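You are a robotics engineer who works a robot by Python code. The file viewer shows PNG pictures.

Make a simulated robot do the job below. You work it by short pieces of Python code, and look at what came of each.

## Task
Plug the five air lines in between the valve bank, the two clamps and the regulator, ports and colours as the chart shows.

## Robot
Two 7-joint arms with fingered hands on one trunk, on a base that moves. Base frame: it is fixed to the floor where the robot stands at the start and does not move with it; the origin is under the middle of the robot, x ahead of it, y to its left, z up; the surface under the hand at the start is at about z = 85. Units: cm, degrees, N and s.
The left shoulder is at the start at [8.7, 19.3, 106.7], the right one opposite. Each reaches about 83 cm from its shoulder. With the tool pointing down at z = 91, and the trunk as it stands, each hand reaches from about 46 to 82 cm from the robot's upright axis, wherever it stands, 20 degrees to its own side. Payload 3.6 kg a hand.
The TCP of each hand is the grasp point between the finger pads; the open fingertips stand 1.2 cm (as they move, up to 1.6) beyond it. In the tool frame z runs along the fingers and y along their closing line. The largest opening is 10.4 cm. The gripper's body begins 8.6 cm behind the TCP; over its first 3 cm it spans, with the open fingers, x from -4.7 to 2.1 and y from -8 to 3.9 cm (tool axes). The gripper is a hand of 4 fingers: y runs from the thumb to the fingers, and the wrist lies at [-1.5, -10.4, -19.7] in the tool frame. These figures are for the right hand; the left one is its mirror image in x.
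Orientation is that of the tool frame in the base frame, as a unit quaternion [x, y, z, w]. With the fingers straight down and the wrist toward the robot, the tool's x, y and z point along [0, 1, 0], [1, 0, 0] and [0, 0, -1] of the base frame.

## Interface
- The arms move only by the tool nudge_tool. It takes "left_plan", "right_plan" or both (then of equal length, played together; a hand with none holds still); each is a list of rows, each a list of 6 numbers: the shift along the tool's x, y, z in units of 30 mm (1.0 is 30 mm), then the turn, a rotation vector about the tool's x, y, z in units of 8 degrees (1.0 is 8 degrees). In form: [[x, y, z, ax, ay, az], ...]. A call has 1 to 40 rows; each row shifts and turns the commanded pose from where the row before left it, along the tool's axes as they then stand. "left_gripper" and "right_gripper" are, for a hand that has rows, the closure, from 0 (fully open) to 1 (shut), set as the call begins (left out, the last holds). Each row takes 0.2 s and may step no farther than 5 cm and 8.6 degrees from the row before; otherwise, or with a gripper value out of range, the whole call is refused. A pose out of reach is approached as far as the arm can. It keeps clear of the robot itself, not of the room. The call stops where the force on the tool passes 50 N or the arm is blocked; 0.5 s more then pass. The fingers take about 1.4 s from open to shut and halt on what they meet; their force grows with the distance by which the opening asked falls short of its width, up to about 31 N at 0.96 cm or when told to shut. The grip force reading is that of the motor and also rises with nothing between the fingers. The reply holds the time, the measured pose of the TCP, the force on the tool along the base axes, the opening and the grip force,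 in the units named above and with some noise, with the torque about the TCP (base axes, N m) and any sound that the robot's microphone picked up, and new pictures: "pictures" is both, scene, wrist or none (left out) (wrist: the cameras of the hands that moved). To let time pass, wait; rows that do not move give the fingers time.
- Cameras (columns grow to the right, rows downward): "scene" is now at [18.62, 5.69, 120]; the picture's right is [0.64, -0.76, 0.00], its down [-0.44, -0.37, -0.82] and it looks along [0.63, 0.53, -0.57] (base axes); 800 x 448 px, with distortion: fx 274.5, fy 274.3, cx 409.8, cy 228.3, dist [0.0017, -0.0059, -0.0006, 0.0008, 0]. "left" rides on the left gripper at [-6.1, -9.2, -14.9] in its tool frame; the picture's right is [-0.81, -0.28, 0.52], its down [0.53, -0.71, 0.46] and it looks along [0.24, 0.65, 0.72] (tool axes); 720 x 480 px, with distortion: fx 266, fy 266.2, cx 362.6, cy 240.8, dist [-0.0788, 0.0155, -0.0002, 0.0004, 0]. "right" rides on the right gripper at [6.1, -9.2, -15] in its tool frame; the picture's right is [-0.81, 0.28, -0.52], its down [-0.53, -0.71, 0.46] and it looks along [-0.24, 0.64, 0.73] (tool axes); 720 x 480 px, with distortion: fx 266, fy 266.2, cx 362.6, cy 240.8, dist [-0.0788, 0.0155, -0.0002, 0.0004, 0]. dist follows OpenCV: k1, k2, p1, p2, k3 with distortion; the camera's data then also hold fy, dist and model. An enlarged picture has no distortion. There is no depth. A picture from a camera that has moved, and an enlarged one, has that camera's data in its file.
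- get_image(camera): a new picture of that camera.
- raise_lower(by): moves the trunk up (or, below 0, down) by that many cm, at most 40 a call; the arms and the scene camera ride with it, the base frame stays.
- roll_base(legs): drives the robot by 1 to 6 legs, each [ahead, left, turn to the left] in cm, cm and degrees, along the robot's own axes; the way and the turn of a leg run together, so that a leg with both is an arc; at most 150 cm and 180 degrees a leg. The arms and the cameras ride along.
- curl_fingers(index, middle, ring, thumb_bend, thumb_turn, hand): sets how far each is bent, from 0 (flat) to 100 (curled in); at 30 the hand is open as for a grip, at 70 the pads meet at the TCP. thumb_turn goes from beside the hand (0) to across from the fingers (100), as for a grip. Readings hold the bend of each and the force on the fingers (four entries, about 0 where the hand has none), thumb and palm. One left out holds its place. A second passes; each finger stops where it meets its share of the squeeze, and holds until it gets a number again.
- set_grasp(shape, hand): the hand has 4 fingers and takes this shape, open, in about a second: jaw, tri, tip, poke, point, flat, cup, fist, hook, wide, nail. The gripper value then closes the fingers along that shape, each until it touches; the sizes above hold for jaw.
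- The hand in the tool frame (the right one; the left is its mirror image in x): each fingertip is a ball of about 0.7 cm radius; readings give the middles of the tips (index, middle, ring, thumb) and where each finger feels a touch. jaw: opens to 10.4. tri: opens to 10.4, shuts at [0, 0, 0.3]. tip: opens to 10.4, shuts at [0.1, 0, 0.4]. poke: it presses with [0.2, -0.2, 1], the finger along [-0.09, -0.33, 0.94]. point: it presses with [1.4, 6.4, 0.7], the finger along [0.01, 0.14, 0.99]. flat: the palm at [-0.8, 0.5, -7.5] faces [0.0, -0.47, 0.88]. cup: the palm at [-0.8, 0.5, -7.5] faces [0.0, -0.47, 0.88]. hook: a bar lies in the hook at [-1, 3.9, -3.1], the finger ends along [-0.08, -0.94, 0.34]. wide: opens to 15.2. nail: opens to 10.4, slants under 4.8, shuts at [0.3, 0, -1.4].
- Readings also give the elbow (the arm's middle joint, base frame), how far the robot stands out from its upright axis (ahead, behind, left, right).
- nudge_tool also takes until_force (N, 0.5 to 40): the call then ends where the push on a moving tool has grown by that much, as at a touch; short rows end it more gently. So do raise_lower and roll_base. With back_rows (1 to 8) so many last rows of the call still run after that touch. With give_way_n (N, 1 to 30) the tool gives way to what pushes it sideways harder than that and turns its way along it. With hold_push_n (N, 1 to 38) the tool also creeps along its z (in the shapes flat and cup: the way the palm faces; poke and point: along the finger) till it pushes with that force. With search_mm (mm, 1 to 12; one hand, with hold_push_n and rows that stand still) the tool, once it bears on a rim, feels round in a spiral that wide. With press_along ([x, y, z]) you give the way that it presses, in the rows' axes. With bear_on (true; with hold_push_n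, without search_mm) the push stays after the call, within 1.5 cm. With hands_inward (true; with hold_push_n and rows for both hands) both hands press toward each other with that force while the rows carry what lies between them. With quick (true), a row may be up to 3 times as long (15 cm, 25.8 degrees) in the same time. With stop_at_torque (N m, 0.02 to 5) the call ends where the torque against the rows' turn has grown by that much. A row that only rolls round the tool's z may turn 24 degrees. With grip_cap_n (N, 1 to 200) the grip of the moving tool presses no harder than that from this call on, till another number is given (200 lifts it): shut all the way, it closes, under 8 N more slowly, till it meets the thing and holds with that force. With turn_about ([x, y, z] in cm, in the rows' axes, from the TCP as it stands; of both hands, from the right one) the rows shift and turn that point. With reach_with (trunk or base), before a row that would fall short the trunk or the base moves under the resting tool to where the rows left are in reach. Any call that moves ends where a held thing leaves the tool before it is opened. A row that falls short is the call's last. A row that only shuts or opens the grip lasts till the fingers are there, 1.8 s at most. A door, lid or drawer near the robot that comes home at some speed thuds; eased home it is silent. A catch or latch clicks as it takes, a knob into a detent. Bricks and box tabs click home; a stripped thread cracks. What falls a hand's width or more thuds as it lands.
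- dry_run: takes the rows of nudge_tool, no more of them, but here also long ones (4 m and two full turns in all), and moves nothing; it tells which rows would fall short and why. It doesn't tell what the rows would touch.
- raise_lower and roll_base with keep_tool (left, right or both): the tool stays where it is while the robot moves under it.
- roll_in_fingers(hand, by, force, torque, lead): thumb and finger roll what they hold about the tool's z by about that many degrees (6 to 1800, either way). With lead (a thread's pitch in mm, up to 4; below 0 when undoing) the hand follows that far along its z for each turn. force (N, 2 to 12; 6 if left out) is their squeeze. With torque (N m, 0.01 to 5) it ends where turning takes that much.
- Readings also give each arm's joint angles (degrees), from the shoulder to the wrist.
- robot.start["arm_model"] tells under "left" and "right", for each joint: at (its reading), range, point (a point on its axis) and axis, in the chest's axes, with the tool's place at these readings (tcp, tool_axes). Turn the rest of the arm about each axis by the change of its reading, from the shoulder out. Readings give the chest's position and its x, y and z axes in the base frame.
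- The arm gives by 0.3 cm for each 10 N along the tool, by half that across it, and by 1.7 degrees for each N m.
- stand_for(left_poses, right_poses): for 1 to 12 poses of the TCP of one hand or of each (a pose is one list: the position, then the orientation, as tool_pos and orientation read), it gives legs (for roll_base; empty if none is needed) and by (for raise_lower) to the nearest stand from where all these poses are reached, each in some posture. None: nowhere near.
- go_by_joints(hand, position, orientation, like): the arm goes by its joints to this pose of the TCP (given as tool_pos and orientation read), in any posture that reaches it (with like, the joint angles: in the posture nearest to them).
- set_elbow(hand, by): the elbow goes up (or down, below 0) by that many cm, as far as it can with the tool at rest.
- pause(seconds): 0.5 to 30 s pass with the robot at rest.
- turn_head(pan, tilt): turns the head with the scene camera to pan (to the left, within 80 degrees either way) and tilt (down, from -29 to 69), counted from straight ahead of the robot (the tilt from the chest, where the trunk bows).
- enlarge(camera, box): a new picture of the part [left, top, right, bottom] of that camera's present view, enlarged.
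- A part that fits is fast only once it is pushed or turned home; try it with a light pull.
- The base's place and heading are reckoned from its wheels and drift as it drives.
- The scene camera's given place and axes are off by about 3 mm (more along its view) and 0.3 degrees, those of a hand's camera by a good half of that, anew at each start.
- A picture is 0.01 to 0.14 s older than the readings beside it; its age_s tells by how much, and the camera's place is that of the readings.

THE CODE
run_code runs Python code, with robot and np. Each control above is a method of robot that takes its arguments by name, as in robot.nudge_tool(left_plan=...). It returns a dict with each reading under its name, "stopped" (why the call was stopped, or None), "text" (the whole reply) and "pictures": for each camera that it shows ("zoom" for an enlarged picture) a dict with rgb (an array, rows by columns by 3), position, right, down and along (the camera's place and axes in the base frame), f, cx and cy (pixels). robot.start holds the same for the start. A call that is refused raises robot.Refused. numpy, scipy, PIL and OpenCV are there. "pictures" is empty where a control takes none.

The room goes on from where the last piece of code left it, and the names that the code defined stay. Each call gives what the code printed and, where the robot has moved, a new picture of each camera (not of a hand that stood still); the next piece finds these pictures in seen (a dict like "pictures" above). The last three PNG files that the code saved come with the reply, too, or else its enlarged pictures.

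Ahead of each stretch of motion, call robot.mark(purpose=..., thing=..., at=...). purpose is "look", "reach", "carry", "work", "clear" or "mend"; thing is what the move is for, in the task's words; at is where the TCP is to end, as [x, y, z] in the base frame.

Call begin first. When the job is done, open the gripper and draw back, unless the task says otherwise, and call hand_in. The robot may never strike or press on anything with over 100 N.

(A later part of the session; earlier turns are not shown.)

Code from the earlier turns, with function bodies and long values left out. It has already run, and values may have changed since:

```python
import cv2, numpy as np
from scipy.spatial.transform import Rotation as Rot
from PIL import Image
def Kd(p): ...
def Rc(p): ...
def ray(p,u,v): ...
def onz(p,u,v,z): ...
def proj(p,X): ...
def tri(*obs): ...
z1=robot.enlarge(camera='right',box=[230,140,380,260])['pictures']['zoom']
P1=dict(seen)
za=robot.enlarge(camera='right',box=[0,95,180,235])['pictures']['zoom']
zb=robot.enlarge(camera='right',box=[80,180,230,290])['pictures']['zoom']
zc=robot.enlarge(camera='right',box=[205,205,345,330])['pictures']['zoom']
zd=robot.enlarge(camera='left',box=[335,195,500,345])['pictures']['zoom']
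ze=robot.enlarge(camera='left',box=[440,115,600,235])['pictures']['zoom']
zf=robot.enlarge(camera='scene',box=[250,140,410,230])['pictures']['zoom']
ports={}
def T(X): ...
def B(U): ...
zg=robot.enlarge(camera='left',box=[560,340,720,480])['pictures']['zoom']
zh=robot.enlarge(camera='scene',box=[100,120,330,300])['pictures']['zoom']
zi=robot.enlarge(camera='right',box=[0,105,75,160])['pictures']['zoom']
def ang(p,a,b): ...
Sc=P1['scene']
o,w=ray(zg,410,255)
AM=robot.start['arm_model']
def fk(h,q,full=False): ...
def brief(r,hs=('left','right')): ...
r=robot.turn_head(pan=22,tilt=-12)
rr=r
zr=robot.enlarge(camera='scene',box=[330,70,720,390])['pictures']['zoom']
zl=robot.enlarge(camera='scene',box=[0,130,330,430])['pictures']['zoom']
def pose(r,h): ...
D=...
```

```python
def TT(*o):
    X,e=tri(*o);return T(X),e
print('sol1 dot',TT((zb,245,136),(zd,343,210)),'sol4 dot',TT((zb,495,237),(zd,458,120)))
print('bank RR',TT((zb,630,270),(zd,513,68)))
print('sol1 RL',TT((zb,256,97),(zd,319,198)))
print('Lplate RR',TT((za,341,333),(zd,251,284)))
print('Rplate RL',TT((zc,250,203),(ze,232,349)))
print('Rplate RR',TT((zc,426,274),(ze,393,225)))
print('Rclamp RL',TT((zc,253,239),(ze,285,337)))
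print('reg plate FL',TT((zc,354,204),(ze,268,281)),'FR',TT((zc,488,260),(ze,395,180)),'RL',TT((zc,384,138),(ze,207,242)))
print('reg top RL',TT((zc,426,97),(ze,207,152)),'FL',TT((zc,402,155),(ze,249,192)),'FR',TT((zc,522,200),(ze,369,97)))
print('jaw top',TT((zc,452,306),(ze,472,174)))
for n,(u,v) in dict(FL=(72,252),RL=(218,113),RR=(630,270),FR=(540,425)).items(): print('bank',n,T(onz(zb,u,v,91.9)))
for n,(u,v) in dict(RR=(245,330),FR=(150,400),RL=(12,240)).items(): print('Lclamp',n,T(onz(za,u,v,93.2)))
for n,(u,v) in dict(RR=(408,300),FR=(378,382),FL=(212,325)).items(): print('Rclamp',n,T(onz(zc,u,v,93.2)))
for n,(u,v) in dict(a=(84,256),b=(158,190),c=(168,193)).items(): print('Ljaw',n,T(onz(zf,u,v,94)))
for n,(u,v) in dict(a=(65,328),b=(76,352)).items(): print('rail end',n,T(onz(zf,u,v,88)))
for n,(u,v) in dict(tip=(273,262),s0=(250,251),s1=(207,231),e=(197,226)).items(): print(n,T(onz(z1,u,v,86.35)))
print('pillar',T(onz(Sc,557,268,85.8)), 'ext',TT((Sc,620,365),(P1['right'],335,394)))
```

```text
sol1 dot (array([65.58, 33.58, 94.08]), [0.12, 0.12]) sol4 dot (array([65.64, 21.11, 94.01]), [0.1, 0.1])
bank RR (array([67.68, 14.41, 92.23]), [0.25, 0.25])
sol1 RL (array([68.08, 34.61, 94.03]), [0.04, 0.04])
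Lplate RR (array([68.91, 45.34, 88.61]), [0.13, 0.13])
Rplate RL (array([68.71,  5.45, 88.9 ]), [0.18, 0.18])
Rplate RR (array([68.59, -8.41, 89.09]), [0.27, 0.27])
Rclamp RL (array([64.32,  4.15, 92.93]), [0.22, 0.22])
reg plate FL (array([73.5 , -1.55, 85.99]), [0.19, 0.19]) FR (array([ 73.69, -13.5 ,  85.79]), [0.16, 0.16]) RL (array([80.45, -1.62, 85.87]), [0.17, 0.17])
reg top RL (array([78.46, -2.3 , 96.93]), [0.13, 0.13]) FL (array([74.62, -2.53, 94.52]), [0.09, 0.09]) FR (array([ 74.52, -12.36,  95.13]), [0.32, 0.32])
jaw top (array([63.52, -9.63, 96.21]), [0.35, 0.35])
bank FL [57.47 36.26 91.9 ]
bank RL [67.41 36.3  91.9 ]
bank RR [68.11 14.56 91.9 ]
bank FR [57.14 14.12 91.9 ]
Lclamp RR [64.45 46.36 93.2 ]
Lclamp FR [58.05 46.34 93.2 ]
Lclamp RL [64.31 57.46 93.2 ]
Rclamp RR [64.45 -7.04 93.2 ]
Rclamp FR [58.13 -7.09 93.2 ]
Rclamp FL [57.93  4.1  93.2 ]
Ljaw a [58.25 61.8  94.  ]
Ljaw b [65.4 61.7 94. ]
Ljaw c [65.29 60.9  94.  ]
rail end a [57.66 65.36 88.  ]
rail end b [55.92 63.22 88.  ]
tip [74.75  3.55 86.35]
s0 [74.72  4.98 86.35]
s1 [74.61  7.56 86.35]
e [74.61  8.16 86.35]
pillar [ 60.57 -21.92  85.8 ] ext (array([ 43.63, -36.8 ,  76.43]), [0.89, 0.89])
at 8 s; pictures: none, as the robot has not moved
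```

```python
def Rx(a): 
    c,s=np.cos(a),np.sin(a);o=np.ones_like(c);z=0*c
    return np.moveaxis(np.array([[o,z,z],[z,c,-s],[z,s,c]]),(0,1),(-2,-1))
def Ry(a): 
    c,s=np.cos(a),np.sin(a);o=np.ones_like(c);z=0*c
    return np.moveaxis(np.array([[c,z,s],[z,o,z],[-s,z,c]]),(0,1),(-2,-1))
def Rz(a): 
    c,s=np.cos(a),np.sin(a);o=np.ones_like(c);z=0*c
    return np.moveaxis(np.array([[c,-s,z],[s,c,z],[z,z,o]]),(0,1),(-2,-1))
rad=np.radians
LIM=np.array(AM['left']['range'])
R0={h:Rot.from_matrix(fk(h,[0]*7)[1]).as_matrix() for h in AM}
WR={'right':np.array([-1.5,-10.42,-19.72]),'left':np.array([1.5,-10.42,-19.72])}
def chest(u0,v0,hd,zc):
    f=(131.45-zc)/23.48
    x=-1.58+8.61*f;t=rad(7.2+27.2*f)
    Rb=Rz(np.array(rad(hd)))
    return np.array([u0,v0,0])+Rb@np.array([x,0,zc]),Rb@Ry(np.array(t))
def wrap(a): return (a+180)%360-180
Q3=np.arange(-146,147,4.)
def ik(h,p,R,ch,q3s=Q3,marg=2):
    c,C=ch;s=1 if h=='left' else -1
    sh=np.array([2,19.26*s,0]);w=C.T@(p+R@WR[h]-c)-sh;Rt=C.T@R
    D=np.linalg.norm(w)
    a=np.array([2.92,0,-31.2]);b=np.array([-2.92,0,-28.8])
    la,lb=np.linalg.norm(a),np.linalg.norm(b)
    cs=(D*D-la*la-lb*lb)/(2*la*lb)
    if abs(cs)>1: return None
    q4=np.arccos(cs)+np.arctan2(2.92,31.2)+np.arctan2(2.92,28.8)
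    R4=Ry(np.array(-q4));w0=a+R4@b
    q3=rad(q3s);R3=Rz(s*q3);w3=R3@w0
    # Rx(t) w3 has y = w[1]
    m=np.hypot(w3[:,1],w3[:,2]);ph=np.arctan2(w3[:,2],w3[:,1]);ok=np.abs(w[1])<=m
    out=[]
    for sg in(1,-1):
        t=sg*np.arccos(np.clip(w[1]/m,-1,1))-ph
        R2=Rx(t);w2=np.einsum('nij,nj->ni',R2,w3)
        t1=np.arctan2(w[0],w[2])-np.arctan2(w2[:,0],w2[:,2])
        Ru=Ry(t1)@R2@R3;Rf=Ru@R4
        M=np.swapaxes(Rf,1,2)@Rt@R0[h].T
        for s6 in(1,-1):
            be=s6*np.arccos(np.clip(M[:,2,2],-1,1));al=np.arctan2(s6*M[:,1,2],s6*M[:,0,2]);ga=np.arctan2(s6*M[:,2,1],-s6*M[:,2,0])
            q=wrap(np.degrees(np.stack([-t1,s*t,q3,q4+0*t,s*al,-be,s*ga],1)))
            g=ok&np.all((q>=LIM[:,0]+marg)&(q<=LIM[:,1]-marg),1)
            if g.any():
                el=(sh+Ru[g]@a)@C.T+c
                out.append(np.hstack([q[g],el]))
    if not out: return None
    return np.vstack(out),C@sh+c,p+R@WR[h]
for h in AM:
    p,R=pose(rr,h);o=ik(h,p,R,(np.array(rr['chest position']),np.array(rr['chest axes']).T),np.array([rr[h+'_joint angles'][2]]))
    print(o[0],rr[h+'_joint angles'])
ZT=85.8
BOX=np.array([[57.2,68,14.2,36.4,80,92],[64.6,68.2,20,34.8,80,94.1],[60.7,62.3,16,34.6,80,93.2],[55,69,-13,65.5,80,89],[58,64.5,-7.2,4.2,80,93.2],[61.7,63.3,-5.2,2.2,80,94.5],[58,64.5,46.3,57.6,80,93.2],[61.8,63.5,48.4,55.5,80,94.5],
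 [57,65.5,-12,-9.3,80,95.5],[57,65.5,60.5,63,80,95.5],[74.4,79.8,-12.6,-2.4,80,96],[75.5,79,-11.6,-8,80,99.4],[76.4,78.2,-5.5,-3.7,80,97.3],[72.5,75,-11.5,-7,80,93]])
CB=np.array([35.4,85.8]);CT=np.array([50.3,111.75])
def d_chart(X):
    e=CT-CB;L=np.linalg.norm(e);e=e/L
    w=X[...,[0,2]]-CB;t=np.clip(w@e,0,L);d=np.linalg.norm(w-t[...,None]*e,axis=-1)
    dv=np.maximum(0,np.maximum(-3.4-X[...,1],X[...,1]-38.3))
    return np.hypot(d,dv)-0.3
def d_box(X):
    lo=BOX[:,0::2];hi=BOX[:,1::2]
    return np.linalg.norm(np.maximum(0,np.maximum(lo-X[...,None,:],X[...,None,:]-hi)),axis=-1).min(-1)
UW=92.0
def d_all(X):
    return np.minimum(np.minimum(d_chart(X),d_box(X)),np.minimum(UW-X[...,0],np.where(X[...,0]>30,X[...,2]-ZT,50)))
HS=np.array([[6.5,-10.2,-16.1,2.2],[6.9,-11.5,-18,1.2],[3.5,-8.3,-15.2,1],[-1.5,-10.4,-19.7,4.8],[-1.5,-6.6,-14.6,4.0],[-1.2,-3.8,-11.8,3.3],[-1,-0.5,-9.5,2.8],[-1,2,-8,2.3],[0,-2.2,-7,1.7],[0,-2.8,-3.8,1.1],[0.3,3.6,-4,1.1],[-2.6,3.2,-4,1.],[-2.6,0,-3.7,0.95],[-0.9,3.4,-3.2,1],[-0.9,0.3,-2.9,0.9]])
def hand_cl(h,p,R,det=False):
    H=HS.copy()
    if h=='left': H[:,0]*=-1
    d=d_all(p+H[:,:3]@R.T)-H[:,3]
    return d if det else d.min()
TU=np.linspace(0.3,1,6);TF=np.linspace(0.1,0.9,9);RF=np.array([5.5,5.6,5.7,5.7,5.7,5.7,5.5,4.8,3.5])
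def arm_cl(el,sh,wr):
    A=sh+(el-sh)[:,None]*TU[None,:,None];F=el[:,None]+(wr-el)[:,None]*TF[None,:,None]
    return np.minimum((d_all(A)-6).min(1),(d_all(F)-RF).min(1))
def best(h,p,R,ch):
    o=ik(h,p,R,ch)
    if o is None: return -99,None
    q,sh,wr=o;c=arm_cl(q[:,7:],sh,wr);i=c.argmax();return c[i],q[i]
def Rgrip(h,side,al,d,y):
    # plug direction d, closing line y; side +1: tip toward the index side
    sx=side*(1 if h=='right' else -1);a=rad(al)
    dt=np.array([sx*np.cos(a),0,np.sin(a)]);yt=np.array([0,1.,0])
    d=np.array(d,float);y=np.array(y,float)
    return np.array([d,y,np.cross(d,y)]).T@np.array([dt,yt,np.cross(dt,yt)])
PT={k:T(X) for k,X in ports.items()}
PK={'Y1L':([74.75,64.4,86.5],1),'B1L':([78.9,66.2,86.5],1),'B2L':([82.5,65.5,86.5],1),'Y2L':([84.7,55,86.5],1),'RL':([87.4,44,86.5],1),
'Y1R':([74.7,6.4,86.5],-1),'B1R':([78.9,8.4,86.5],-1),'B2R':([82.8,7.5,86.5],-1),'Y2R':([85,-2,86.5],-1),'RR':([87.9,-14,86.5],-1)}
for k,(p,sv) in PK.items():
    for h in('right','left'):
        side=sv*(1 if h=='right' else -1)
        R=Rgrip(h,side,38,[0,sv,0],[1,0,0]);pp=np.array(p)+[0,0,0.3]
        res=[]
        for v0 in range(-10,81,10):
            res.append(max(best(h,pp,R,chest(21,v0,0,zc))[0] for zc in(131,125,119,113)))
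        print(k,h,side,'hand %.1f'%hand_cl(h,pp,R),np.round(res,0))
```

```text
[[  34.76  116.76   11.5   103.27  115.93  -84.85   17.28   -3.78   46.88  145.41]
 [  34.76  116.76   11.5   103.27  -64.07   84.85 -162.72   -3.78   46.88  145.41]] [35.1, 116.4, 11.5, 103.3, 115.6, -85.2, 17.2]
[[ 135.45   10.79  -74.7    76.06   87.12 -105.27   64.78   24.43  -22.31  151.09]
 [ 135.45   10.79  -74.7    76.06  -92.88  105.27 -115.22   24.43  -22.31  151.09]] [135.4, 10.6, -74.7, 75.7, -92.9, 105.4, -115.3]
Y1L right 1 hand 1.4 [-99. -99. -99. -99.  -6.   2.   2.   3.   3.   6.]
Y1L left -1 hand -0.8 [ -2.   6.   8.   8.   8.   8.   7.   7.   6. -99.]
B1L right 1 hand 1.4 [-99. -99. -99. -99. -99.  -0.   2.   3.   6.   6.]
B1L left -1 hand 2.6 [-99.   4.   8.   8.   7.   7.   7.   7.   6. -99.]
B2L right 1 hand 1.4 [-99. -99. -99. -99. -99.  -2.   1.   6.   7.   7.]
B2L left -1 hand 2.9 [-99.   0.   7.   8.   8.   8.   8.   7.   6. -99.]
Y2L right 1 hand 1.4 [-99. -99. -99. -99.  -4.   0.   2.   7.   8.   8.]
Y2L left -1 hand 2.6 [ -3.   2.   5.   9.  10.  10.   9.   6. -99. -99.]
RL right 1 hand -0.1 [-99. -99. -99.  -5.  -1.   1.   1.   2.   6.   5.]
RL left -1 hand -0.1 [ -1.   1.   3.   3.   8.   8. -99. -99. -99. -99.]
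Y1R right -1 hand -0.8 [-99.   3.   4.   4.   3.   2.   4.   4.   3.   2.]
Y1R left 1 hand 0.7 [  3.   1.   3.   2.   4.   4. -99. -99. -99. -99.]
B1R right -1 hand -0.7 [-99.   0.   3.   4.   4.   3.   4.   4.   3.   2.]
B1R left 1 hand 1.4 [  4.   2.   3.   3.   4.   4. -99. -99. -99. -99.]
B2R right -1 hand 2.4 [-99. -99.   1.   4.   5.   4.   4.   3.   1. -99.]
B2R left 1 hand 1.4 [  3.   3.   3.   2.   2. -99. -99. -99. -99. -99.]
Y2R right -1 hand 2.3 [-99.   6.   3.   4.   4.   3.   2.  -2. -99. -99.]
Y2R left 1 hand 1.4 [  3.   2.   1.  -3. -99. -99. -99. -99. -99. -99.]
RR right -1 hand -1.1 [  2.   3.   3.   3.   1.  -1. -99. -99. -99. -99.]
RR left 1 hand -2.0 [  0.  -2.  -5. -99. -99. -99. -99. -99. -99. -99.]
at 8 s; pictures: none, as the robot has not moved
```

```python
def Rins(h,side,al,yaw): return Rgrip(h,side,al,[0,0,-1],[np.cos(rad(yaw)),np.sin(rad(yaw)),0])
yaws=list(range(-180,180,20))
print(' '*22,np.array(yaws))
for k in('P','3','1','LS','LO','RO','RS','REG'):
    p=PT[k]+[0,0,1.8]
    for h in('right','left'):
        for side in(1,-1):
            s=''
            for yw in yaws:
                R=Rins(h,side,38,yw);hc=hand_cl(h,p,R)
                if hc<0: s+='   .    ';continue
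                b=max((best(h,p,R,chest(21,v0,0,zc))[0],v0,zc) for v0 in range(-10,81,15) for zc in(131,122))
                s+='%3.0f@%-4d'%(min(b[0],9),b[1]) if b[0]>-9 else '   x    '
            print('%3s %5s %2d'%(k,h,side),s)
    print(' '*12,''.join('%5d   '%y for y in yaws))
```

```text
[-180 -160 -140 -120 -100  -80  -60  -40  -20    0   20   40   60   80  100  120  140  160]
  P right  1   8@5     6@20    5@35    4@35    5@50    8@65    8@80    6@80    2@80     .       .       .       .       .       .       .      5@-10   8@-10 
  P right -1   8@80    8@80    5@80     .       .       .       .       .       .       .      4@-10   8@-10   8@5     6@5     2@35     x      2@50    4@50  
  P  left  1   8@35    7@35    4@50     .       .       .       .       .       .       .      1@5     4@5     7@-10   7@-10   5@-10   4@-10   5@5     6@5   
  P  left -1   6@-10   4@-10   2@-10   1@5     3@5     5@20    9@35    7@50    4@50     .       .       .       .       .       .       .      1@-10   5@-10 
              -180    -160    -140    -120    -100     -80     -60     -40     -20       0      20      40      60      80     100     120     140     160   
  3 right  1   8@20    6@35    5@35    4@50    7@65    9@80    9@80    9@80    6@80     .       .       .       .       .       .       .      3@5     6@5   
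  3 right -1   9@80    9@80    9@80    4@80     .       .       .       .       .       .      1@-10   5@5     6@35    5@35    3@35    1@35     x      9@80  
  3  left  1   9@35    9@50    9@50    4@50     .       .       .       .       .       .      1@5     5@5     7@5     7@-10   5@-10   4@5     5@20    9@35  
  3  left -1   6@5     4@-10   1@-10    x      3@20    9@35    9@35    9@50    8@50     .       .       .       .       .       .       .      2@5     5@5   
              -180    -160    -140    -120    -100     -80     -60     -40     -20       0      20      40      60      80     100     120     140     160   
  1 right  1   7@50    6@50    5@50    6@65    9@80    9@80    9@80    9@80    9@80    8@80    5@80     .       .       .       .     -1@20    3@20    6@20  
  1 right -1   9@80    9@80    9@80    9@80    7@80     .       .       .       .       .      1@50     .       .       .       .      1@50    6@65    9@80  
  1  left  1   9@35    9@20    9@35    9@50    7@65     .       .       .       .       .      1@20    4@20    7@20    7@5     5@5     4@5     9@35    9@35  
  1  left -1   6@5     4@5      .       .       .       .      9@35    9@20    9@20    9@65     .       .       .       .       .       .      2@20    5@5   
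              -180    -160    -140    -120    -100     -80     -60     -40     -20       0      20      40      60      80     100     120     140     160   
 LS right  1   9@65    6@50     x      9@80    9@80    9@80    9@80    9@80    9@65    9@65    9@65    9@80    9@80     .       .      0@35    4@35    7@65  
 LS right -1   9@80    9@80    9@80    9@65    9@80    9@65    9@80    5@80     .       .      2@65    6@65    8@65    8@65    2@65     x       x      9@80  
 LS  left  1   9@50    9@65    9@65    9@35    9@20    9@20    9@35    6@35     .       .      2@35    6@-10   9@35    9@20    5@20    4@20     x      9@35  
 LS  left -1   8@35    4@20     x       x      9@35    9@50    9@65    9@65    9@65    9@35    9@5     9@35    9@35     .       .     -2@35    3@-10   6@-10 
              -180    -160    -140    -120    -100     -80     -60     -40     -20       0      20      40      60      80     100     120     140     160   
 LO right  1   9@80    7@80    6@65    9@80    9@80    9@80    9@80    9@80    9@65    9@65    9@65    9@80    9@80    8@80     .      2@80    5@80    9@80  
 LO right -1   9@80    9@80    9@80    9@65    9@65    9@80    9@65    9@80     .       .      3@80    7@80    9@80    9@65    3@65     x       x       x    
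 LO  left  1   9@65    9@65    9@65    9@80    9@35    9@20    9@35    9@35    5@65     .      3@35    7@35    9@35    9@35    6@20    8@35    9@50    9@35  
 LO  left -1   9@35    5@20     x       x      9@35    9@65    9@65    9@80    9@80    9@50    9@20    9@5     9@35    8@35     .       .      3@35    7@35  
              -180    -160    -140    -120    -100     -80     -60     -40     -20       0      20      40      60      80     100     120     140     160   
 RO right  1   9@5      .      8@5     3@35    6@35    7@35    8@20    6@20    2@20     .       .       .       .       .      7@-10   9@-10   9@-10   9@5   
 RO right -1   7@35    6@20    3@20     .       .       .       .       .       .      9@-10   9@-10   9@-10   9@-10   6@5     6@5      x       x      5@35  
 RO  left  1   8@-10   7@20    4@20    0@20     .       .       .       .      1@-10   2@-10   5@-10   6@-10   8@-10    .       x       x      5@-10   6@-10 
 RO  left -1    x       x       x       x      3@-10   5@-10   7@-10   6@20    2@20     .       .       .       .       .      2@-10   3@-10   5@-10   6@-10 
              -180    -160    -140    -120    -100     -80     -60     -40     -20       0      20      40      60      80     100     120     140     160   
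 RS right  1   9@-10   9@-10   8@5     5@20    5@35    7@35    8@50    6@50    2@50     .       .       .       .      8@-10   9@-10   9@-10   9@-10   9@-10 
 RS right -1   7@35    6@50    3@50     .       .       .       .       .      9@-10   9@5     9@-10   9@-10   9@-10   8@-10   6@5      x       x      5@35  
 RS  left  1   8@5     7@5     4@20   -0@5      .       .       .      3@-10   4@-10   6@-10   7@-10   7@-10   6@-10    x       x       x      5@-10   7@-10 
 RS  left -1    x       x       x       x      3@-10   5@-10   7@5     5@20    2@20     .       .       .       .      5@-10   5@-10   6@-10   6@-10    x    
              -180    -160    -140    -120    -100     -80     -60     -40     -20       0      20      40      60      80     100     120     140     160   
REG right  1    .       .       .       .       .       .       x      7@35    9@20    8@50    6@5     5@35    7@-10   9@-10   9@-10   9@-10   9@5     9@5   
REG right -1    .      4@35    8@35    8@50    5@50    3@5      .       .       .       .       .      9@5      x       .       .       .       .       .    
REG  left  1    .      5@-10   9@-10   9@5     7@5     5@5     4@-10   5@-10   7@-10   9@-10   5@-10    x       x       .       .       .       .       .    
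REG  left -1    .       .       .       .       .       .       x      5@-10   8@-10   7@5     5@5     3@5     2@-10   4@-10   7@-10   7@-10    x       .    
              -180    -160    -140    -120    -100     -80     -60     -40     -20       0      20      40      60      80     100     120     140     160
at 8 s; pictures: none, as the robot has not moved
```

```python
robot.mark(purpose='look',thing='room between the body and the table',at=[41.9,3.2,146])
r=robot.turn_head(pan=0,tilt=69)
S3=r['pictures']['scene'];print({k:v for k,v in S3.items() if k!='rgb'})
z=robot.enlarge(camera='scene',box=[250,250,570,448])['pictures']['zoom']
```

```text
{'position': array([  5.87,  -0.  , 140.82]), 'right': array([-0., -1.,  0.]), 'down': array([-0.93,  0.  , -0.36]), 'along': array([ 0.36, -0.  , -0.93]), 'f': 274.5, 'cx': 409.8, 'cy': 228.3, 'fy': 274.3, 'dist': array([ 0.  , -0.01, -0.  ,  0.  ,  0.  ]), 'model': 'radial', 'age_s': 0.052}
at 10 s; pictures: scene, 025_zoom.png
```

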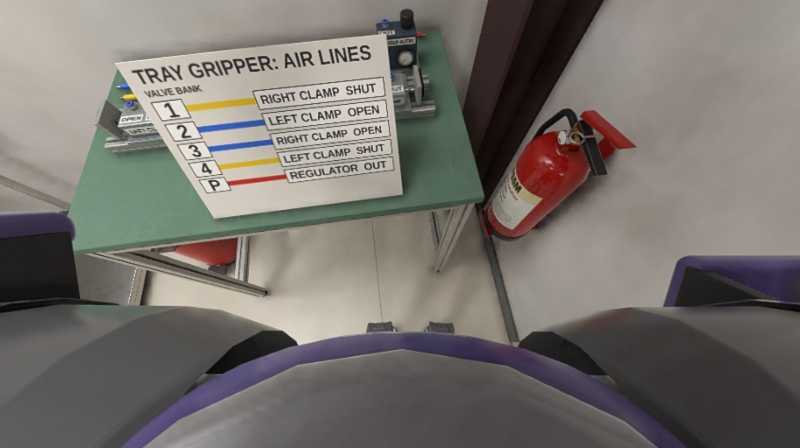

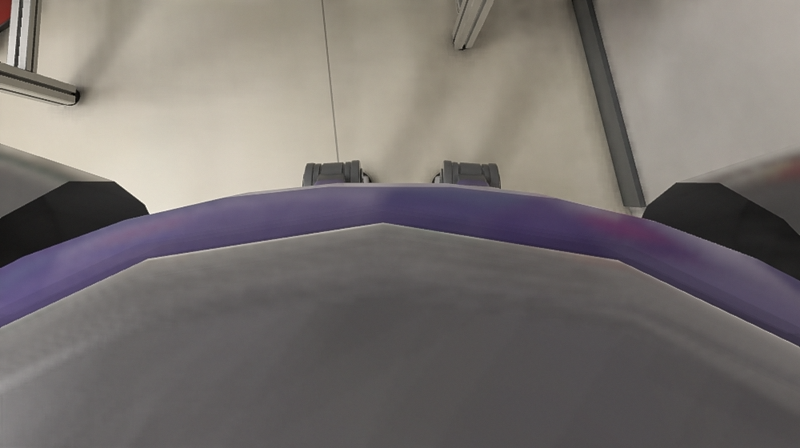

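```python
print('side wall',T(onz(S3,510,345,0)),T(onz(S3,483,235,0)))
print('ext valve',TT((S3,573,135),(Sc,690,358)),'lever',TT((S3,635,147),(Sc,793,412)))
print('table near',T(onz(S3,484,200,85.8)),T(onz(S3,300,228,85.8)),T(onz(S3,90,252,85.8)))
print('legs',T(onz(S3,265,294,0)),T(onz(S3,437,271,0)))
print('pillar edge',TT((S3,487,0),(Sc,724,0)))
def arm_cl(el,sh,wr):
    A=sh+(el-sh)[:,None]*TU[None,:,None];F=el[:,None]+(wr-el)[:,None]*TF[None,:,None]
    return np.minimum((d_all(A)-np.array([6,6,6,6.3,6.6,7])).min(1),(d_all(F)-RF).min(1))
def evalstand(h,poses,st):
    ch=chest(*st);return [best(h,p,R,ch)[0] for p,R in poses]
AL=38
posR=[(np.array(PK[k][0])+[0,0,.3],Rgrip('left',1,AL,[0,-1,0],[1,0,0])) for k in('Y1R','B1R','B2R','Y2R')]
insR=[(PT[k]+[0,0,1.8],Rins('left',1,AL,y)) for k,y in(('4',70),('2',70),('RO',50),('RS',40))]
res=[]
for hd,u0 in((-45,19),(-30,21),(-15,22.5),(0,23),(15,22.5),(30,21)):
    for v0 in range(-15,41,5):
        for zc in(131,125,119):
            c=evalstand('left',posR+insR,(u0,v0,hd,zc));res.append((min(c),hd,u0,v0,zc,np.round(c,1)))
res.sort(key=lambda a:-a[0])
for x in res[:14]: print(x)
```

```text
side wall [ -5.48 -46.99   0.  ] [ 50.28 -47.69   0.  ]
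ext valve (array([ 37.02, -37.06,  97.46]), [0.43, 0.43]) lever (array([ 28.65, -41.2 , 104.09]), [0.05, 0.05])
table near [ 31.28 -21.38  85.8 ] [30.47 19.42 85.8 ] [31.4  63.42 85.8 ]
legs [35.37 68.61  0.  ] [ 34.37 -19.31   0.  ]
pillar edge (array([  1.78,   2.99, 143.87]), [2.04, 2.04])
(np.float64(6.691738423156991), -45, 19, 10, 125, array([ 6.7,  6.7,  7.2,  8.2, 10.6, 11.1,  8.2,  7.2]))
(np.float64(6.68092356294143), -45, 19, 5, 125, array([ 6.7,  6.7,  7.2,  8.5, 11.1, 11.3,  8.6,  8.5]))
(np.float64(6.674712176318565), -45, 19, 0, 125, array([ 6.7,  6.7,  7.2,  8.5, 11.3, 11.3,  8.6,  8.8]))
(np.float64(6.6618206763850765), -30, 21, 0, 125, array([ 6.7,  6.7,  7.1,  8.1, 10.5, 11.6,  9.2,  9. ]))
(np.float64(6.642331680639714), -45, 19, -5, 125, array([ 6.7,  6.6,  7.1,  8.5, 11.4, 11.4, 10.2,  8.8]))
(np.float64(6.636326187726851), -30, 21, -5, 125, array([ 6.7,  6.6,  7.1,  8.6, 11.3, 11.8,  9.3,  9.5]))
(np.float64(6.5933465477535265), -30, 21, -10, 125, array([ 6.7,  6.6,  7. ,  8.6, 11.6, 11.8,  9.2,  9.5]))
(np.float64(6.58532087162979), -45, 19, -10, 125, array([ 6.7,  6.6,  6.9,  8.4, 11.4, 11.4, 12.4, 10. ]))
(np.float64(6.518601222997319), -30, 21, -15, 125, array([ 6.6,  6.5,  6.9,  8.4, 11.9, 11.7,  9.9,  9.4]))
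(np.float64(6.491704945144548), -45, 19, -15, 125, array([ 6.7,  6.5,  6.8,  8.3, 11.4, 11.4, 13.3, 11. ]))
(np.float64(6.22432997483256), -45, 19, 5, 131, array([ 6.2,  6.4,  6.8,  9.3, 12.1, 13.8, 10. ,  8.7]))
(np.float64(6.1541336418074), -45, 19, -5, 131, array([ 6.2,  6.4,  6.8,  9.4, 13.8, 13.7, 11.9, 11.9]))
(np.float64(6.042270238276996), -45, 19, -10, 131, array([ 6. ,  6.2,  6.7,  9.3, 13.7, 13.6, 13.5, 12.5]))
(np.float64(5.991792187396522), -30, 21, -10, 131, array([ 6.3,  6. ,  6.6,  8.2, 11.1, 12.5, 11. , 11.5]))
at 10 s; pictures: none, as the robot has not moved
```

```python
stR=(20.5,5,-25,126)
ch=chest(*stR)
def fam(h,p,R,ch,step=3,minc=0):
    o=ik(h,p,R,ch)
    if o is None: print('none');return
    q,sh,wr=o;c=arm_cl(q[:,7:],sh,wr)
    print('sh',sh,'wr',wr,'hand',round(hand_cl(h,p,R),1))
    for i in range(0,len(q),step):
        if c[i]>minc: print('  ',np.round(q[i,:7]).astype(int),np.round(q[i,7:]),round(c[i],1))
for n,(p,R) in zip(('Y1R','B2R'),(posR[0],posR[2])): print(n);fam('left',p,R,ch,minc=-2)
for n,(p,R) in zip(('4','RO','RS'),(insR[0],insR[2],insR[3])): print(n);fam('left',p,R,ch,minc=-2)
```

```text
Y1R
sh [ 30.78  21.46 125.53] wr [ 64.28  19.72 101.42] hand 0.7
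   [ -62  141   10  105  -34  -40 -150] [ 61.  29. 129.] 6.6
   [-63 137  14 105 147  38  25] [ 61.  30. 128.] 6.5
   [  94   64 -126  105  -12  -27  159] [ 56.  39. 121.] 3.0
   [  85   66 -114  105   -6  -26  148] [ 55.  40. 120.] 1.8
   [  75   67 -102  105   -1  -26  139] [ 54.  41. 118.] 0.4
   [ 66  67 -90 105   5 -26 130] [ 53.  42. 117.] -0.9
   [102 -17 138 105 -23 -75 -85] [ 55.   2. 123.] 3.0
   [ 102   60 -138  105  161   29   -9] [ 57.  38. 123.] 4.2
   [100 -19 134 105 158  76  99] [ 54.   1. 121.] 2.0
B2R
sh [ 30.78  21.46 125.53] wr [ 72.38  20.82 101.42] hand 1.4
   [ 104   52 -142   85  -35  -16 -165] [ 59.  34. 124.] 5.8
   [  90   59 -118   85   -3  -12  151] [ 57.  37. 120.] 2.7
   [  82   61 -106   85   14  -13  129] [ 56.  38. 118.] 1.1
   [ 74  61 -94  85  27 -14 111] [ 55.  39. 117.] -0.5
   [ 93 -14 122  85 -25 -70 -67] [ 56.   4. 118.] 0.9
   [100  -8 134  85 -31 -65 -76] [ 58.   6. 122.] 4.2
   [ 104   52 -142   85  145   16   15] [ 59.  34. 124.] 5.8
   [  98   56 -130   85  159   13   -6] [ 58.  36. 122.] 4.4
   [  74   61  -94   85 -153   14  -69] [ 55.  39. 117.] -0.5
   [ 93 -14 122  85 155  70 113] [ 56.   4. 118.] 0.9
   [100  -8 134  85 149  65 104] [ 58.   6. 122.] 4.2
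4
sh [ 30.78  21.46 125.53] wr [ 71.6    6.34 108.28] hand 2.0
   [ 114   35 -142   89  109 -105  120] [ 62.  25. 128.] 9.1
   [ 108   40 -130   89  102 -113  122] [ 62.  27. 126.] 7.4
   [ 110   38 -134   89  -76  110  -59] [ 62.  27. 126.] 8.1
RO
sh [ 30.78  21.46 125.53] wr [ 67.01 -15.97 109.72] hand 3.1
   [ 110   -2 -142   62  117 -110  106] [ 58.   5. 127.] 7.8
   [ 109   -1 -138   62  -67  112  -73] [ 58.   6. 126.] 7.6
RS
sh [ 30.78  21.46 125.53] wr [ 63.91 -22.21 109.68] hand 2.2
   [ 106  -13 -142   49  112 -113   96] [ 54.   1. 124.] 5.1
at 10 s; pictures: none, as the robot has not moved
```

```python
def jac(h,q):
    tcp,Rt,pts,axs=fk(h,q,True)
    return tcp,Rt,np.vstack([np.cross(axs,tcp-pts).T/100,axs.T]),pts
def track(h,q,path,W=np.ones(7),it=4):
    q=np.array(q,float);out=[]
    for p,R,(c,C) in path:
        pc=C.T@(p-c);Rc_=C.T@R
        for _ in range(it):
            t,Rt,J,pts=jac(h,q)
            e=np.hstack([(pc-t)/100,Rot.from_matrix(Rc_@Rt.T).as_rotvec()])
            w=W.copy().astype(float)
            for k in range(4):
                Jw=J*w;dq=w*(Jw.T@np.linalg.solve(Jw@Jw.T+1e-6*np.eye(6),e))
                qn=q+np.degrees(dq);bad=((qn<LIM[:,0])|(qn>LIM[:,1]))&(w>0)
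                if not bad.any(): break
                w[bad]=0
            q=np.clip(qn,LIM[:,0],LIM[:,1])
        t,Rt,J,pts=jac(h,q)
        out.append(np.hstack([q,C@pts[3]+c,np.linalg.norm(pc-t),np.degrees(Rot.from_matrix(Rc_@Rt.T).magnitude())]))
    return np.array(out)
for h in('left','right'):
    p,R=pose(robot.start,h)
    path=[(p+[0,0,23.8*f],R,chest(0,0,0,107.97+23.5*f)) for f in np.linspace(0,1,30)]
    print(h,track(h,robot.start[h+'_joint angles'],path)[-1],rr[h+'_joint angles'],rr[h+'_elbow'])
```

```text
left [ 37.3  124.72   2.13 103.75 122.69 -77.25  12.94  -6.05  44.84 148.13   0.     0.  ] [35.1, 116.4, 11.5, 103.3, 115.6, -85.2, 17.2] [-3.75, 47.03, 145.44]
right [ 136.61   11.07  -76.81   76.18  -91.1   103.77 -114.77   24.05  -22.47  151.53    0.      0.  ] [135.4, 10.6, -74.7, 75.7, -92.9, 105.4, -115.3] [24.52, -22.35, 151.08]
at 10 s; pictures: none, as the robot has not moved
```

```python
def best2(h,p,R,ch,marg=14):
    o=ik(h,p,R,ch,np.arange(-132,133,6.),marg)
    if o is None: return -99,None
    q,sh,wr=o;c=arm_cl(q[:,7:],sh,wr);i=c.argmax();return c[i],q[i]
def scan(h,side,picks,ins,stands,yaws,n=10):
    res=[]
    for st in stands:
        ch=chest(*st)
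        c=[best2(h,np.array(PK[k][0])+[0,0,.3],Rgrip(h,side,AL,[0,PK[k][1],0],[1,0,0]),ch)[0] for k in picks]
        if min(c)<0: continue
        d=[]
        for k in ins:
            p=PT[k]+[0,0,1.8];b=(-99,0)
            for y in yaws:
                R=Rins(h,side,AL,y)
                if hand_cl(h,p,R)<0.5: continue
                cc=best2(h,p,R,ch)[0]
                if cc>b[0]: b=(round(cc,1),y)
            d.append(b)
        res.append((round(min(c+[b[0] for b in d]),1),st,np.round(c,1),[(float(a),b) for a,b in d]))
    res.sort(key=lambda a:-a[0])
    for x in res[:n]: print(x)
U0={0:23,15:22.5,30:21,45:19,60:17,75:15}
stands=[(U0[abs(hd)],v0,hd,zc) for hd in(-75,-60,-45,-30,-15,0,15,30,45,60) for v0 in range(-16,41,8) for zc in(131,123,115)]
print('left index');scan('left',1,('Y1R','B1R','B2R','Y2R'),('4','2','RO','RS'),stands,(0,20,40,60,80,100))
print('right ring');scan('right',-1,('Y1R','B1R','B2R','Y2R'),('4','2','RO','RS'),stands,(0,20,40,60,80,100))
stands=[(U0[abs(hd)],v0,hd,zc) for hd in(-45,-30,-15,0,15,30,45,60) for v0 in range(32,101,8) for zc in(131,123,115)]
print('right index L');scan('right',1,('Y1L','B1L','B2L','Y2L','RL'),('LS','LO','3','1','P'),stands,(0,-20,-40,-60,-80,-100))
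stands=[(U0[abs(hd)],v0,hd,zc) for hd in(-45,-30,-15,0,15,30) for v0 in range(16,73,8) for zc in(131,123,115)]
print('left ring L');scan('left',-1,('Y1L','B1L','B2L','Y2L','RL'),('LS','LO','3','1','P'),stands,(0,-20,-40,-60,-80,-100))
```

```text
left index
(np.float64(6.7), (15, 8, -75, 131), array([6.7, 6.7, 7.1, 9.9]), [(14.9, 80), (14.4, 80), (10.3, 60), (12.2, 40)])
(np.float64(6.7), (15, 8, -75, 123), array([6.7, 6.7, 7.1, 7.4]), [(10.2, 60), (10.3, 60), (10.3, 60), (11.9, 40)])
(np.float64(6.7), (15, 16, -75, 123), array([6.7, 6.7, 7.2, 7. ]), [(9.9, 80), (10.2, 60), (8.2, 100), (9.1, 40)])
(np.float64(6.7), (17, 0, -60, 123), array([6.7, 6.7, 7.1, 7.3]), [(9.6, 60), (10.0, 60), (9.9, 60), (8.6, 80)])
(np.float64(6.6), (15, 0, -75, 131), array([ 6.7,  6.6,  7. , 10.1]), [(15.0, 80), (14.4, 80), (12.1, 40), (15.5, 40)])
(np.float64(6.6), (15, 0, -75, 123), array([6.7, 6.6, 7. , 7.3]), [(10.3, 60), (10.5, 60), (11.9, 40), (12.4, 40)])
(np.float64(6.6), (17, -8, -60, 131), array([6.7, 6.6, 6.9, 9.9]), [(15.0, 80), (14.3, 80), (11.5, 60), (13.8, 60)])
(np.float64(6.6), (17, 0, -60, 131), array([6.7, 6.6, 7. , 9.8]), [(14.8, 80), (14.3, 80), (11.4, 60), (13.2, 60)])
(np.float64(6.5), (17, -8, -60, 123), array([6.7, 6.5, 6.9, 7.2]), [(10.1, 60), (10.2, 60), (10.8, 60), (11.3, 60)])
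(np.float64(6.5), (17, 8, -60, 131), array([6.5, 6.5, 6.9, 9.5]), [(9.8, 100), (14.2, 80), (8.1, 60), (8.4, 60)])
right ring
(-99, (23, 16, 0, 123), array([4. , 3. , 2. , 2.9]), [(0.1, 20), (-99.0, 0), (12.1, 20), (14.9, 40)])
(-99, (23, 24, 0, 131), array([2.5, 3.4, 2.4, 2.2]), [(-2.0, 20), (-99.0, 0), (10.5, 40), (12.9, 40)])
(-99, (23, 24, 0, 123), array([3.8, 3.6, 2.9, 2.5]), [(-1.7, 20), (-99.0, 0), (11.4, 40), (14.0, 40)])
(-99, (23, 32, 0, 131), array([1.8, 3.3, 3.5, 2.3]), [(-3.2, 20), (-99.0, 0), (7.8, 20), (4.4, 40)])
(-99, (23, 32, 0, 123), array([2.2, 3.4, 3. , 2.4]), [(-2.2, 20), (-99.0, 0), (8.5, 20), (9.2, 40)])
(-99, (23, 40, 0, 131), array([0.7, 2.6, 3.2, 1.1]), [(-4.1, 20), (-99.0, 0), (5.2, 0), (-99.0, 0)])
(-99, (23, 40, 0, 123), array([0. , 2.4, 2.8, 1.5]), [(-2.1, 20), (-99.0, 0), (5.6, 0), (-99.0, 0)])
(-99, (22.5, 0, 15, 115), array([3.1, 1.6, 2. , 6.5]), [(4.7, 20), (-99.0, 0), (12.4, 40), (15.6, 40)])
(-99, (22.5, 8, 15, 131), array([4.4, 3.5, 0.6, 4.9]), [(1.4, 20), (-99.0, 0), (12.2, 40), (15.3, 40)])
(-99, (22.5, 8, 15, 123), array([4.5, 3.4, 2.7, 5.5]), [(2.3, 20), (-99.0, 0), (12.5, 20), (15.4, 40)])
right index L
(np.float64(6.3), (19, 64, 45, 123), array([ 6.3,  7.3,  9. , 10. ,  7.8]), [(13.9, -80), (12.0, -100), (14.2, -80), (15.0, -80), (12.2, -60)])
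(np.float64(6.3), (19, 72, 45, 123), array([ 6.3,  7.3,  8.4, 10. ,  7. ]), [(14.4, -80), (15.1, -80), (14.0, -80), (14.9, -80), (13.1, -80)])
(np.float64(6.3), (19, 72, 45, 115), array([6.3, 6.9, 8.9, 9.9, 7.9]), [(14.6, -80), (15.1, -80), (14.1, -80), (14.7, -80), (12.9, -80)])
(np.float64(6.3), (17, 48, 60, 123), array([6.3, 7.3, 8.5, 8.6, 6.8]), [(12.5, -80), (12.8, -80), (10.8, -60), (12.2, -60), (10.1, -60)])
(np.float64(6.3), (17, 64, 60, 123), array([ 6.3,  7.3,  9. , 10.2,  8.4]), [(14.6, -80), (15.4, -60), (14.4, -80), (15.3, -80), (13.4, -80)])
(np.float64(6.3), (17, 64, 60, 115), array([ 6.3,  7.2,  8.9, 10.2,  8.2]), [(14.2, -80), (15.4, -60), (14.2, -80), (12.6, -60), (12.7, -80)])
(np.float64(6.3), (17, 72, 60, 123), array([ 6.3,  7.3,  9. , 10.3,  7.3]), [(14.6, -80), (16.4, -40), (14.2, -80), (15.2, -80), (12.9, -80)])
(np.float64(6.3), (17, 72, 60, 115), array([ 6.3,  7.1,  8.8, 10.2,  7.2]), [(14.5, -80), (15.7, -60), (14.0, -80), (14.9, -80), (12.3, -80)])
(np.float64(6.2), (19, 80, 45, 115), array([6.2, 7.1, 8.7, 9.9, 6.7]), [(14.3, -80), (15.8, -60), (13.9, -80), (14.8, -80), (12.0, -80)])
(np.float64(6.2), (17, 56, 60, 123), array([6.2, 7.4, 9.1, 9.5, 8.2]), [(14.0, -80), (15.0, -60), (12.9, -80), (14.6, -80), (12.1, -60)])
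left ring L
(-99, (19, 16, -45, 131), array([ 8. ,  8.5,  9.5, 10.2,  9.2]), [(11.4, 0), (12.7, 0), (-99.0, 0), (10.5, -20), (10.2, -80)])
(-99, (19, 16, -45, 123), array([8. , 8.4, 7.6, 7.8, 7.7]), [(11.7, 0), (11.9, 0), (-99.0, 0), (10.0, -20), (8.6, -80)])
(-99, (19, 16, -45, 115), array([6. , 4.7, 3.3, 2.8, 1.4]), [(8.3, 0), (7.3, 0), (-99.0, 0), (7.1, -20), (3.1, -80)])
(-99, (19, 24, -45, 131), array([ 8.1,  8.3,  9.2, 11. ,  9.8]), [(12.5, -80), (13.9, -20), (-99.0, 0), (11.3, -20), (10.8, -80)])
(-99, (19, 24, -45, 123), array([8.1, 8.7, 9.2, 8. , 7.4]), [(11.8, 0), (12.2, 0), (-99.0, 0), (11.3, -20), (8.4, -80)])
(-99, (19, 24, -45, 115), array([6.4, 5.6, 4.6, 2.8, 1.2]), [(8.7, 0), (8.0, 0), (-99.0, 0), (-99.0, 0), (2.4, -80)])
(-99, (19, 32, -45, 131), array([ 7.7,  7.7,  9. , 11. , 10. ]), [(12.6, -80), (14.6, -20), (-99.0, 0), (11.1, -20), (11.8, -80)])
(-99, (19, 32, -45, 123), array([ 8.2,  8.4,  9.5, 10.3,  7.4]), [(12.5, -80), (14.3, -20), (-99.0, 0), (-99.0, 0), (8.2, -80)])
(-99, (19, 32, -45, 115), array([7.7, 7.6, 7.8, 6.2, 3.1]), [(9.8, -60), (12.0, 0), (-99.0, 0), (-99.0, 0), (2.8, -80)])
(-99, (19, 40, -45, 131), array([ 7.6,  7.5,  8.8, 11. ,  9.7]), [(12.8, -80), (15.0, -20), (-99.0, 0), (10.7, 0), (11.6, -80)])
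at 10 s; pictures: none, as the robot has not moved
```

```python
zj=robot.enlarge(camera='scene',box=[340,0,460,70])['pictures']['zoom']
zk=robot.enlarge(camera='right',box=[265,205,345,270])['pictures']['zoom']
zm=robot.enlarge(camera='left',box=[460,120,540,185])['pictures']['zoom']
```

```text
at 10 s; pictures: 027_zoom.png, 028_zoom.png, 029_zoom.png
```

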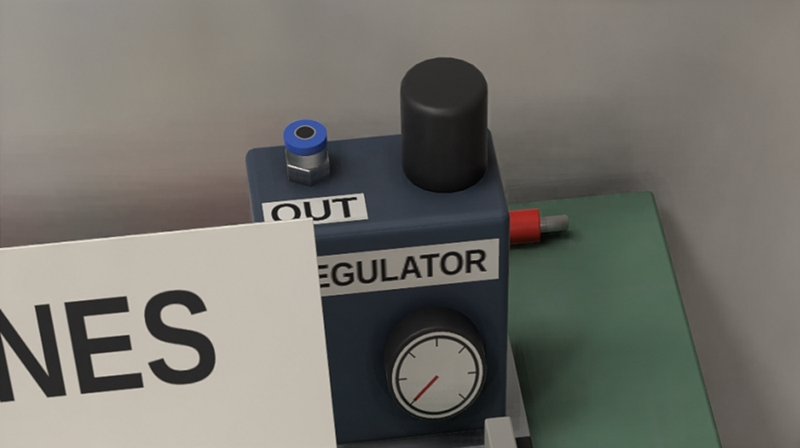

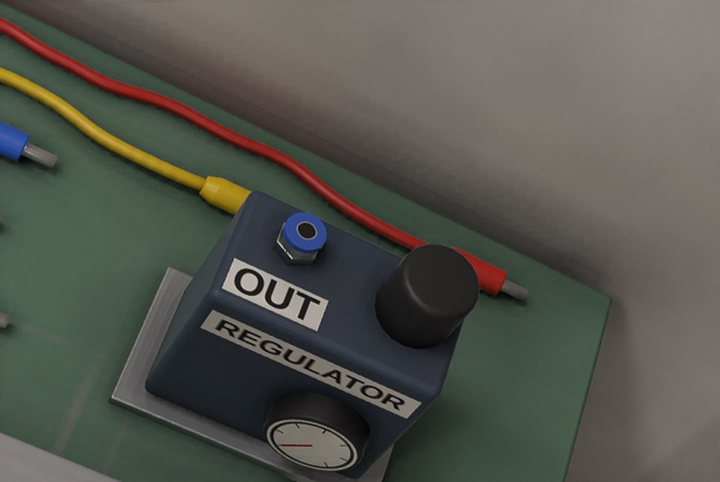

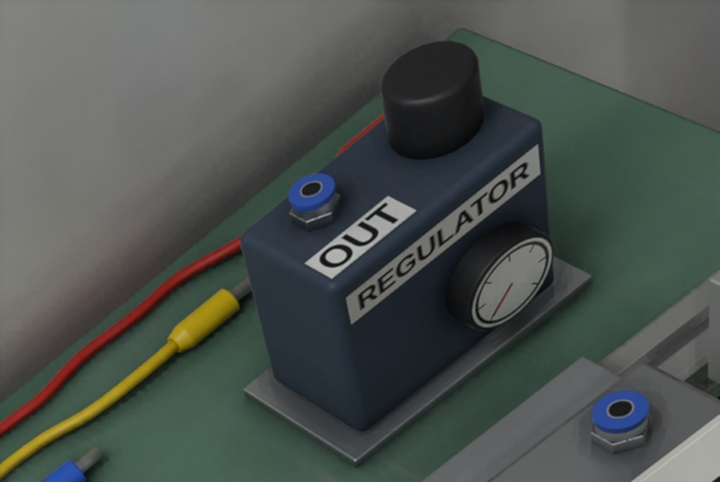

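```python
print('red tip',TT((zj,568,221),(zk,527,295)),'sleeve front',TT((zj,540,225),(zk,501,281)))
print('corner',TT((zj,652,192),(zk,611,298),(zm,459,27)))
print('REG',TT((zj,305,132),(zk,306,230),(zm,311,188)))
print('knob top',TT((zj,444,80),(zk,436,280),(zm,431,68)))
print('reg top RL',TT((zj,248,150),(zk,252,192),(zm,242,240)),'FR',TT((zj,506,217),(zk,438,391),(zm,541,122)))
print('Y2 end',TT((zk,203,185),(zm,173,346)),T(onz(zm,230,300,86.4)))
PK['RR']=([87.1,-13.7,86.5],-1);PK['Y2R']=([84.9,-2.2,86.5],-1)
BOX[10]=[74.6,79.6,-12.6,-2.4,80,95.6]
for h,side in(('left',1),('right',-1),('left',-1),('right',1)):
    for al in(0,10,15,20,25,30,38):
        s=''
        for be in(-10,0,10,20):
            y=[np.cos(rad(be)),0,-np.sin(rad(be))]
            if side*(1 if h=='left' else -1)<0: y=[-y[0],0,-y[2]]
            R=Rgrip(h,side,al,[0,-1,0],y);d=hand_cl(h,np.array(PK['RR'][0])+[0,0,.4],R,True);s+='%5.1f(%2d)'%(d.min(),d.argmin())
        print(h,side,al,s)
```

```text
red tip (array([ 88.07, -17.71,  85.22]), [0.21, 0.21]) sleeve front (array([ 88.34, -16.38,  84.97]), [0.26, 0.26])
corner (array([ 90.37, -22.19,  84.68]), [0.22, 0.33, 0.13])
REG (array([78.12, -5.11, 96.39]), [0.17, 0.27, 0.13])
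knob top (array([ 77.35, -10.35,  98.23]), [0.26, 0.38, 0.13])
reg top RL (array([79.76, -2.82, 94.84]), [0.25, 0.28, 0.16]) FR (array([ 74.8 , -12.56,  94.68]), [0.12, 0.34, 0.24])
Y2 end (array([85.11, -1.49, 85.95]), [0.16, 0.16]) [84.52 -4.53 86.4 ]
left 1 0  -3.1( 4) -1.4( 4) -0.8( 7) -2.0( 7)
left 1 10  -3.7( 4) -1.8( 4) -0.7( 7) -1.9( 7)
left 1 15  -4.0( 4) -2.1( 4) -0.7( 7) -1.8( 7)
left 1 20  -3.3( 4) -2.2( 4) -0.6( 7) -1.7( 7)
left 1 25  -2.9( 4) -1.6( 4) -0.6( 7) -1.6( 7)
left 1 30  -3.6( 4) -1.3( 4) -0.5( 7) -1.5( 7)
left 1 38  -3.4( 4) -1.9( 4) -0.4( 7) -1.2( 7)
right -1 0  -0.3( 4)  0.2(10) -0.8( 7) -2.0( 7)
right -1 10  -2.7( 4) -1.2( 4) -0.8( 7) -2.0( 7)
right -1 15  -3.4( 4) -1.5( 4) -0.8( 7) -2.0( 7)
right -1 20  -3.6( 4) -1.7( 4) -0.7( 7) -2.0( 7)
right -1 25  -4.0( 4) -2.0( 4) -0.7( 7) -1.9( 7)
right -1 30  -3.7( 4) -2.2( 4) -0.7( 7) -1.8( 7)
right -1 38  -3.2( 4) -1.4( 4) -0.6( 7) -1.6( 7)
left -1 0  -6.7( 3)-10.3( 3)-13.6( 3)-16.4( 3)
left -1 10  -6.7( 3)-10.3( 3)-13.6( 3)-16.4( 3)
left -1 15  -6.8( 3)-10.3( 3)-13.5( 3)-16.3( 3)
left -1 20  -6.8( 3)-10.3( 3)-13.4( 3)-16.2( 3)
left -1 25  -6.9( 3)-10.3( 3)-13.4( 3)-16.0( 3)
left -1 30  -7.0( 3)-10.3( 3)-13.2( 3)-15.8( 3)
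left -1 38  -7.3( 3)-10.3( 3)-13.0( 3)-15.3( 3)
right 1 0  -6.7( 3)-10.3( 3)-13.6( 3)-16.4( 3)
right 1 10  -6.8( 3)-10.3( 3)-13.5( 3)-16.2( 3)
right 1 15  -6.9( 3)-10.3( 3)-13.4( 3)-16.0( 3)
right 1 20  -7.0( 3)-10.3( 3)-13.3( 3)-15.8( 3)
right 1 25  -7.2( 3)-10.3( 3)-13.1( 3)-15.6( 3)
right 1 30  -7.3( 3)-10.3( 3)-13.0( 3)-15.3( 3)
right 1 38  -7.6( 3)-10.3( 3)-12.7( 3)-14.7( 3)
at 10 s; pictures: none, as the robot has not moved
```

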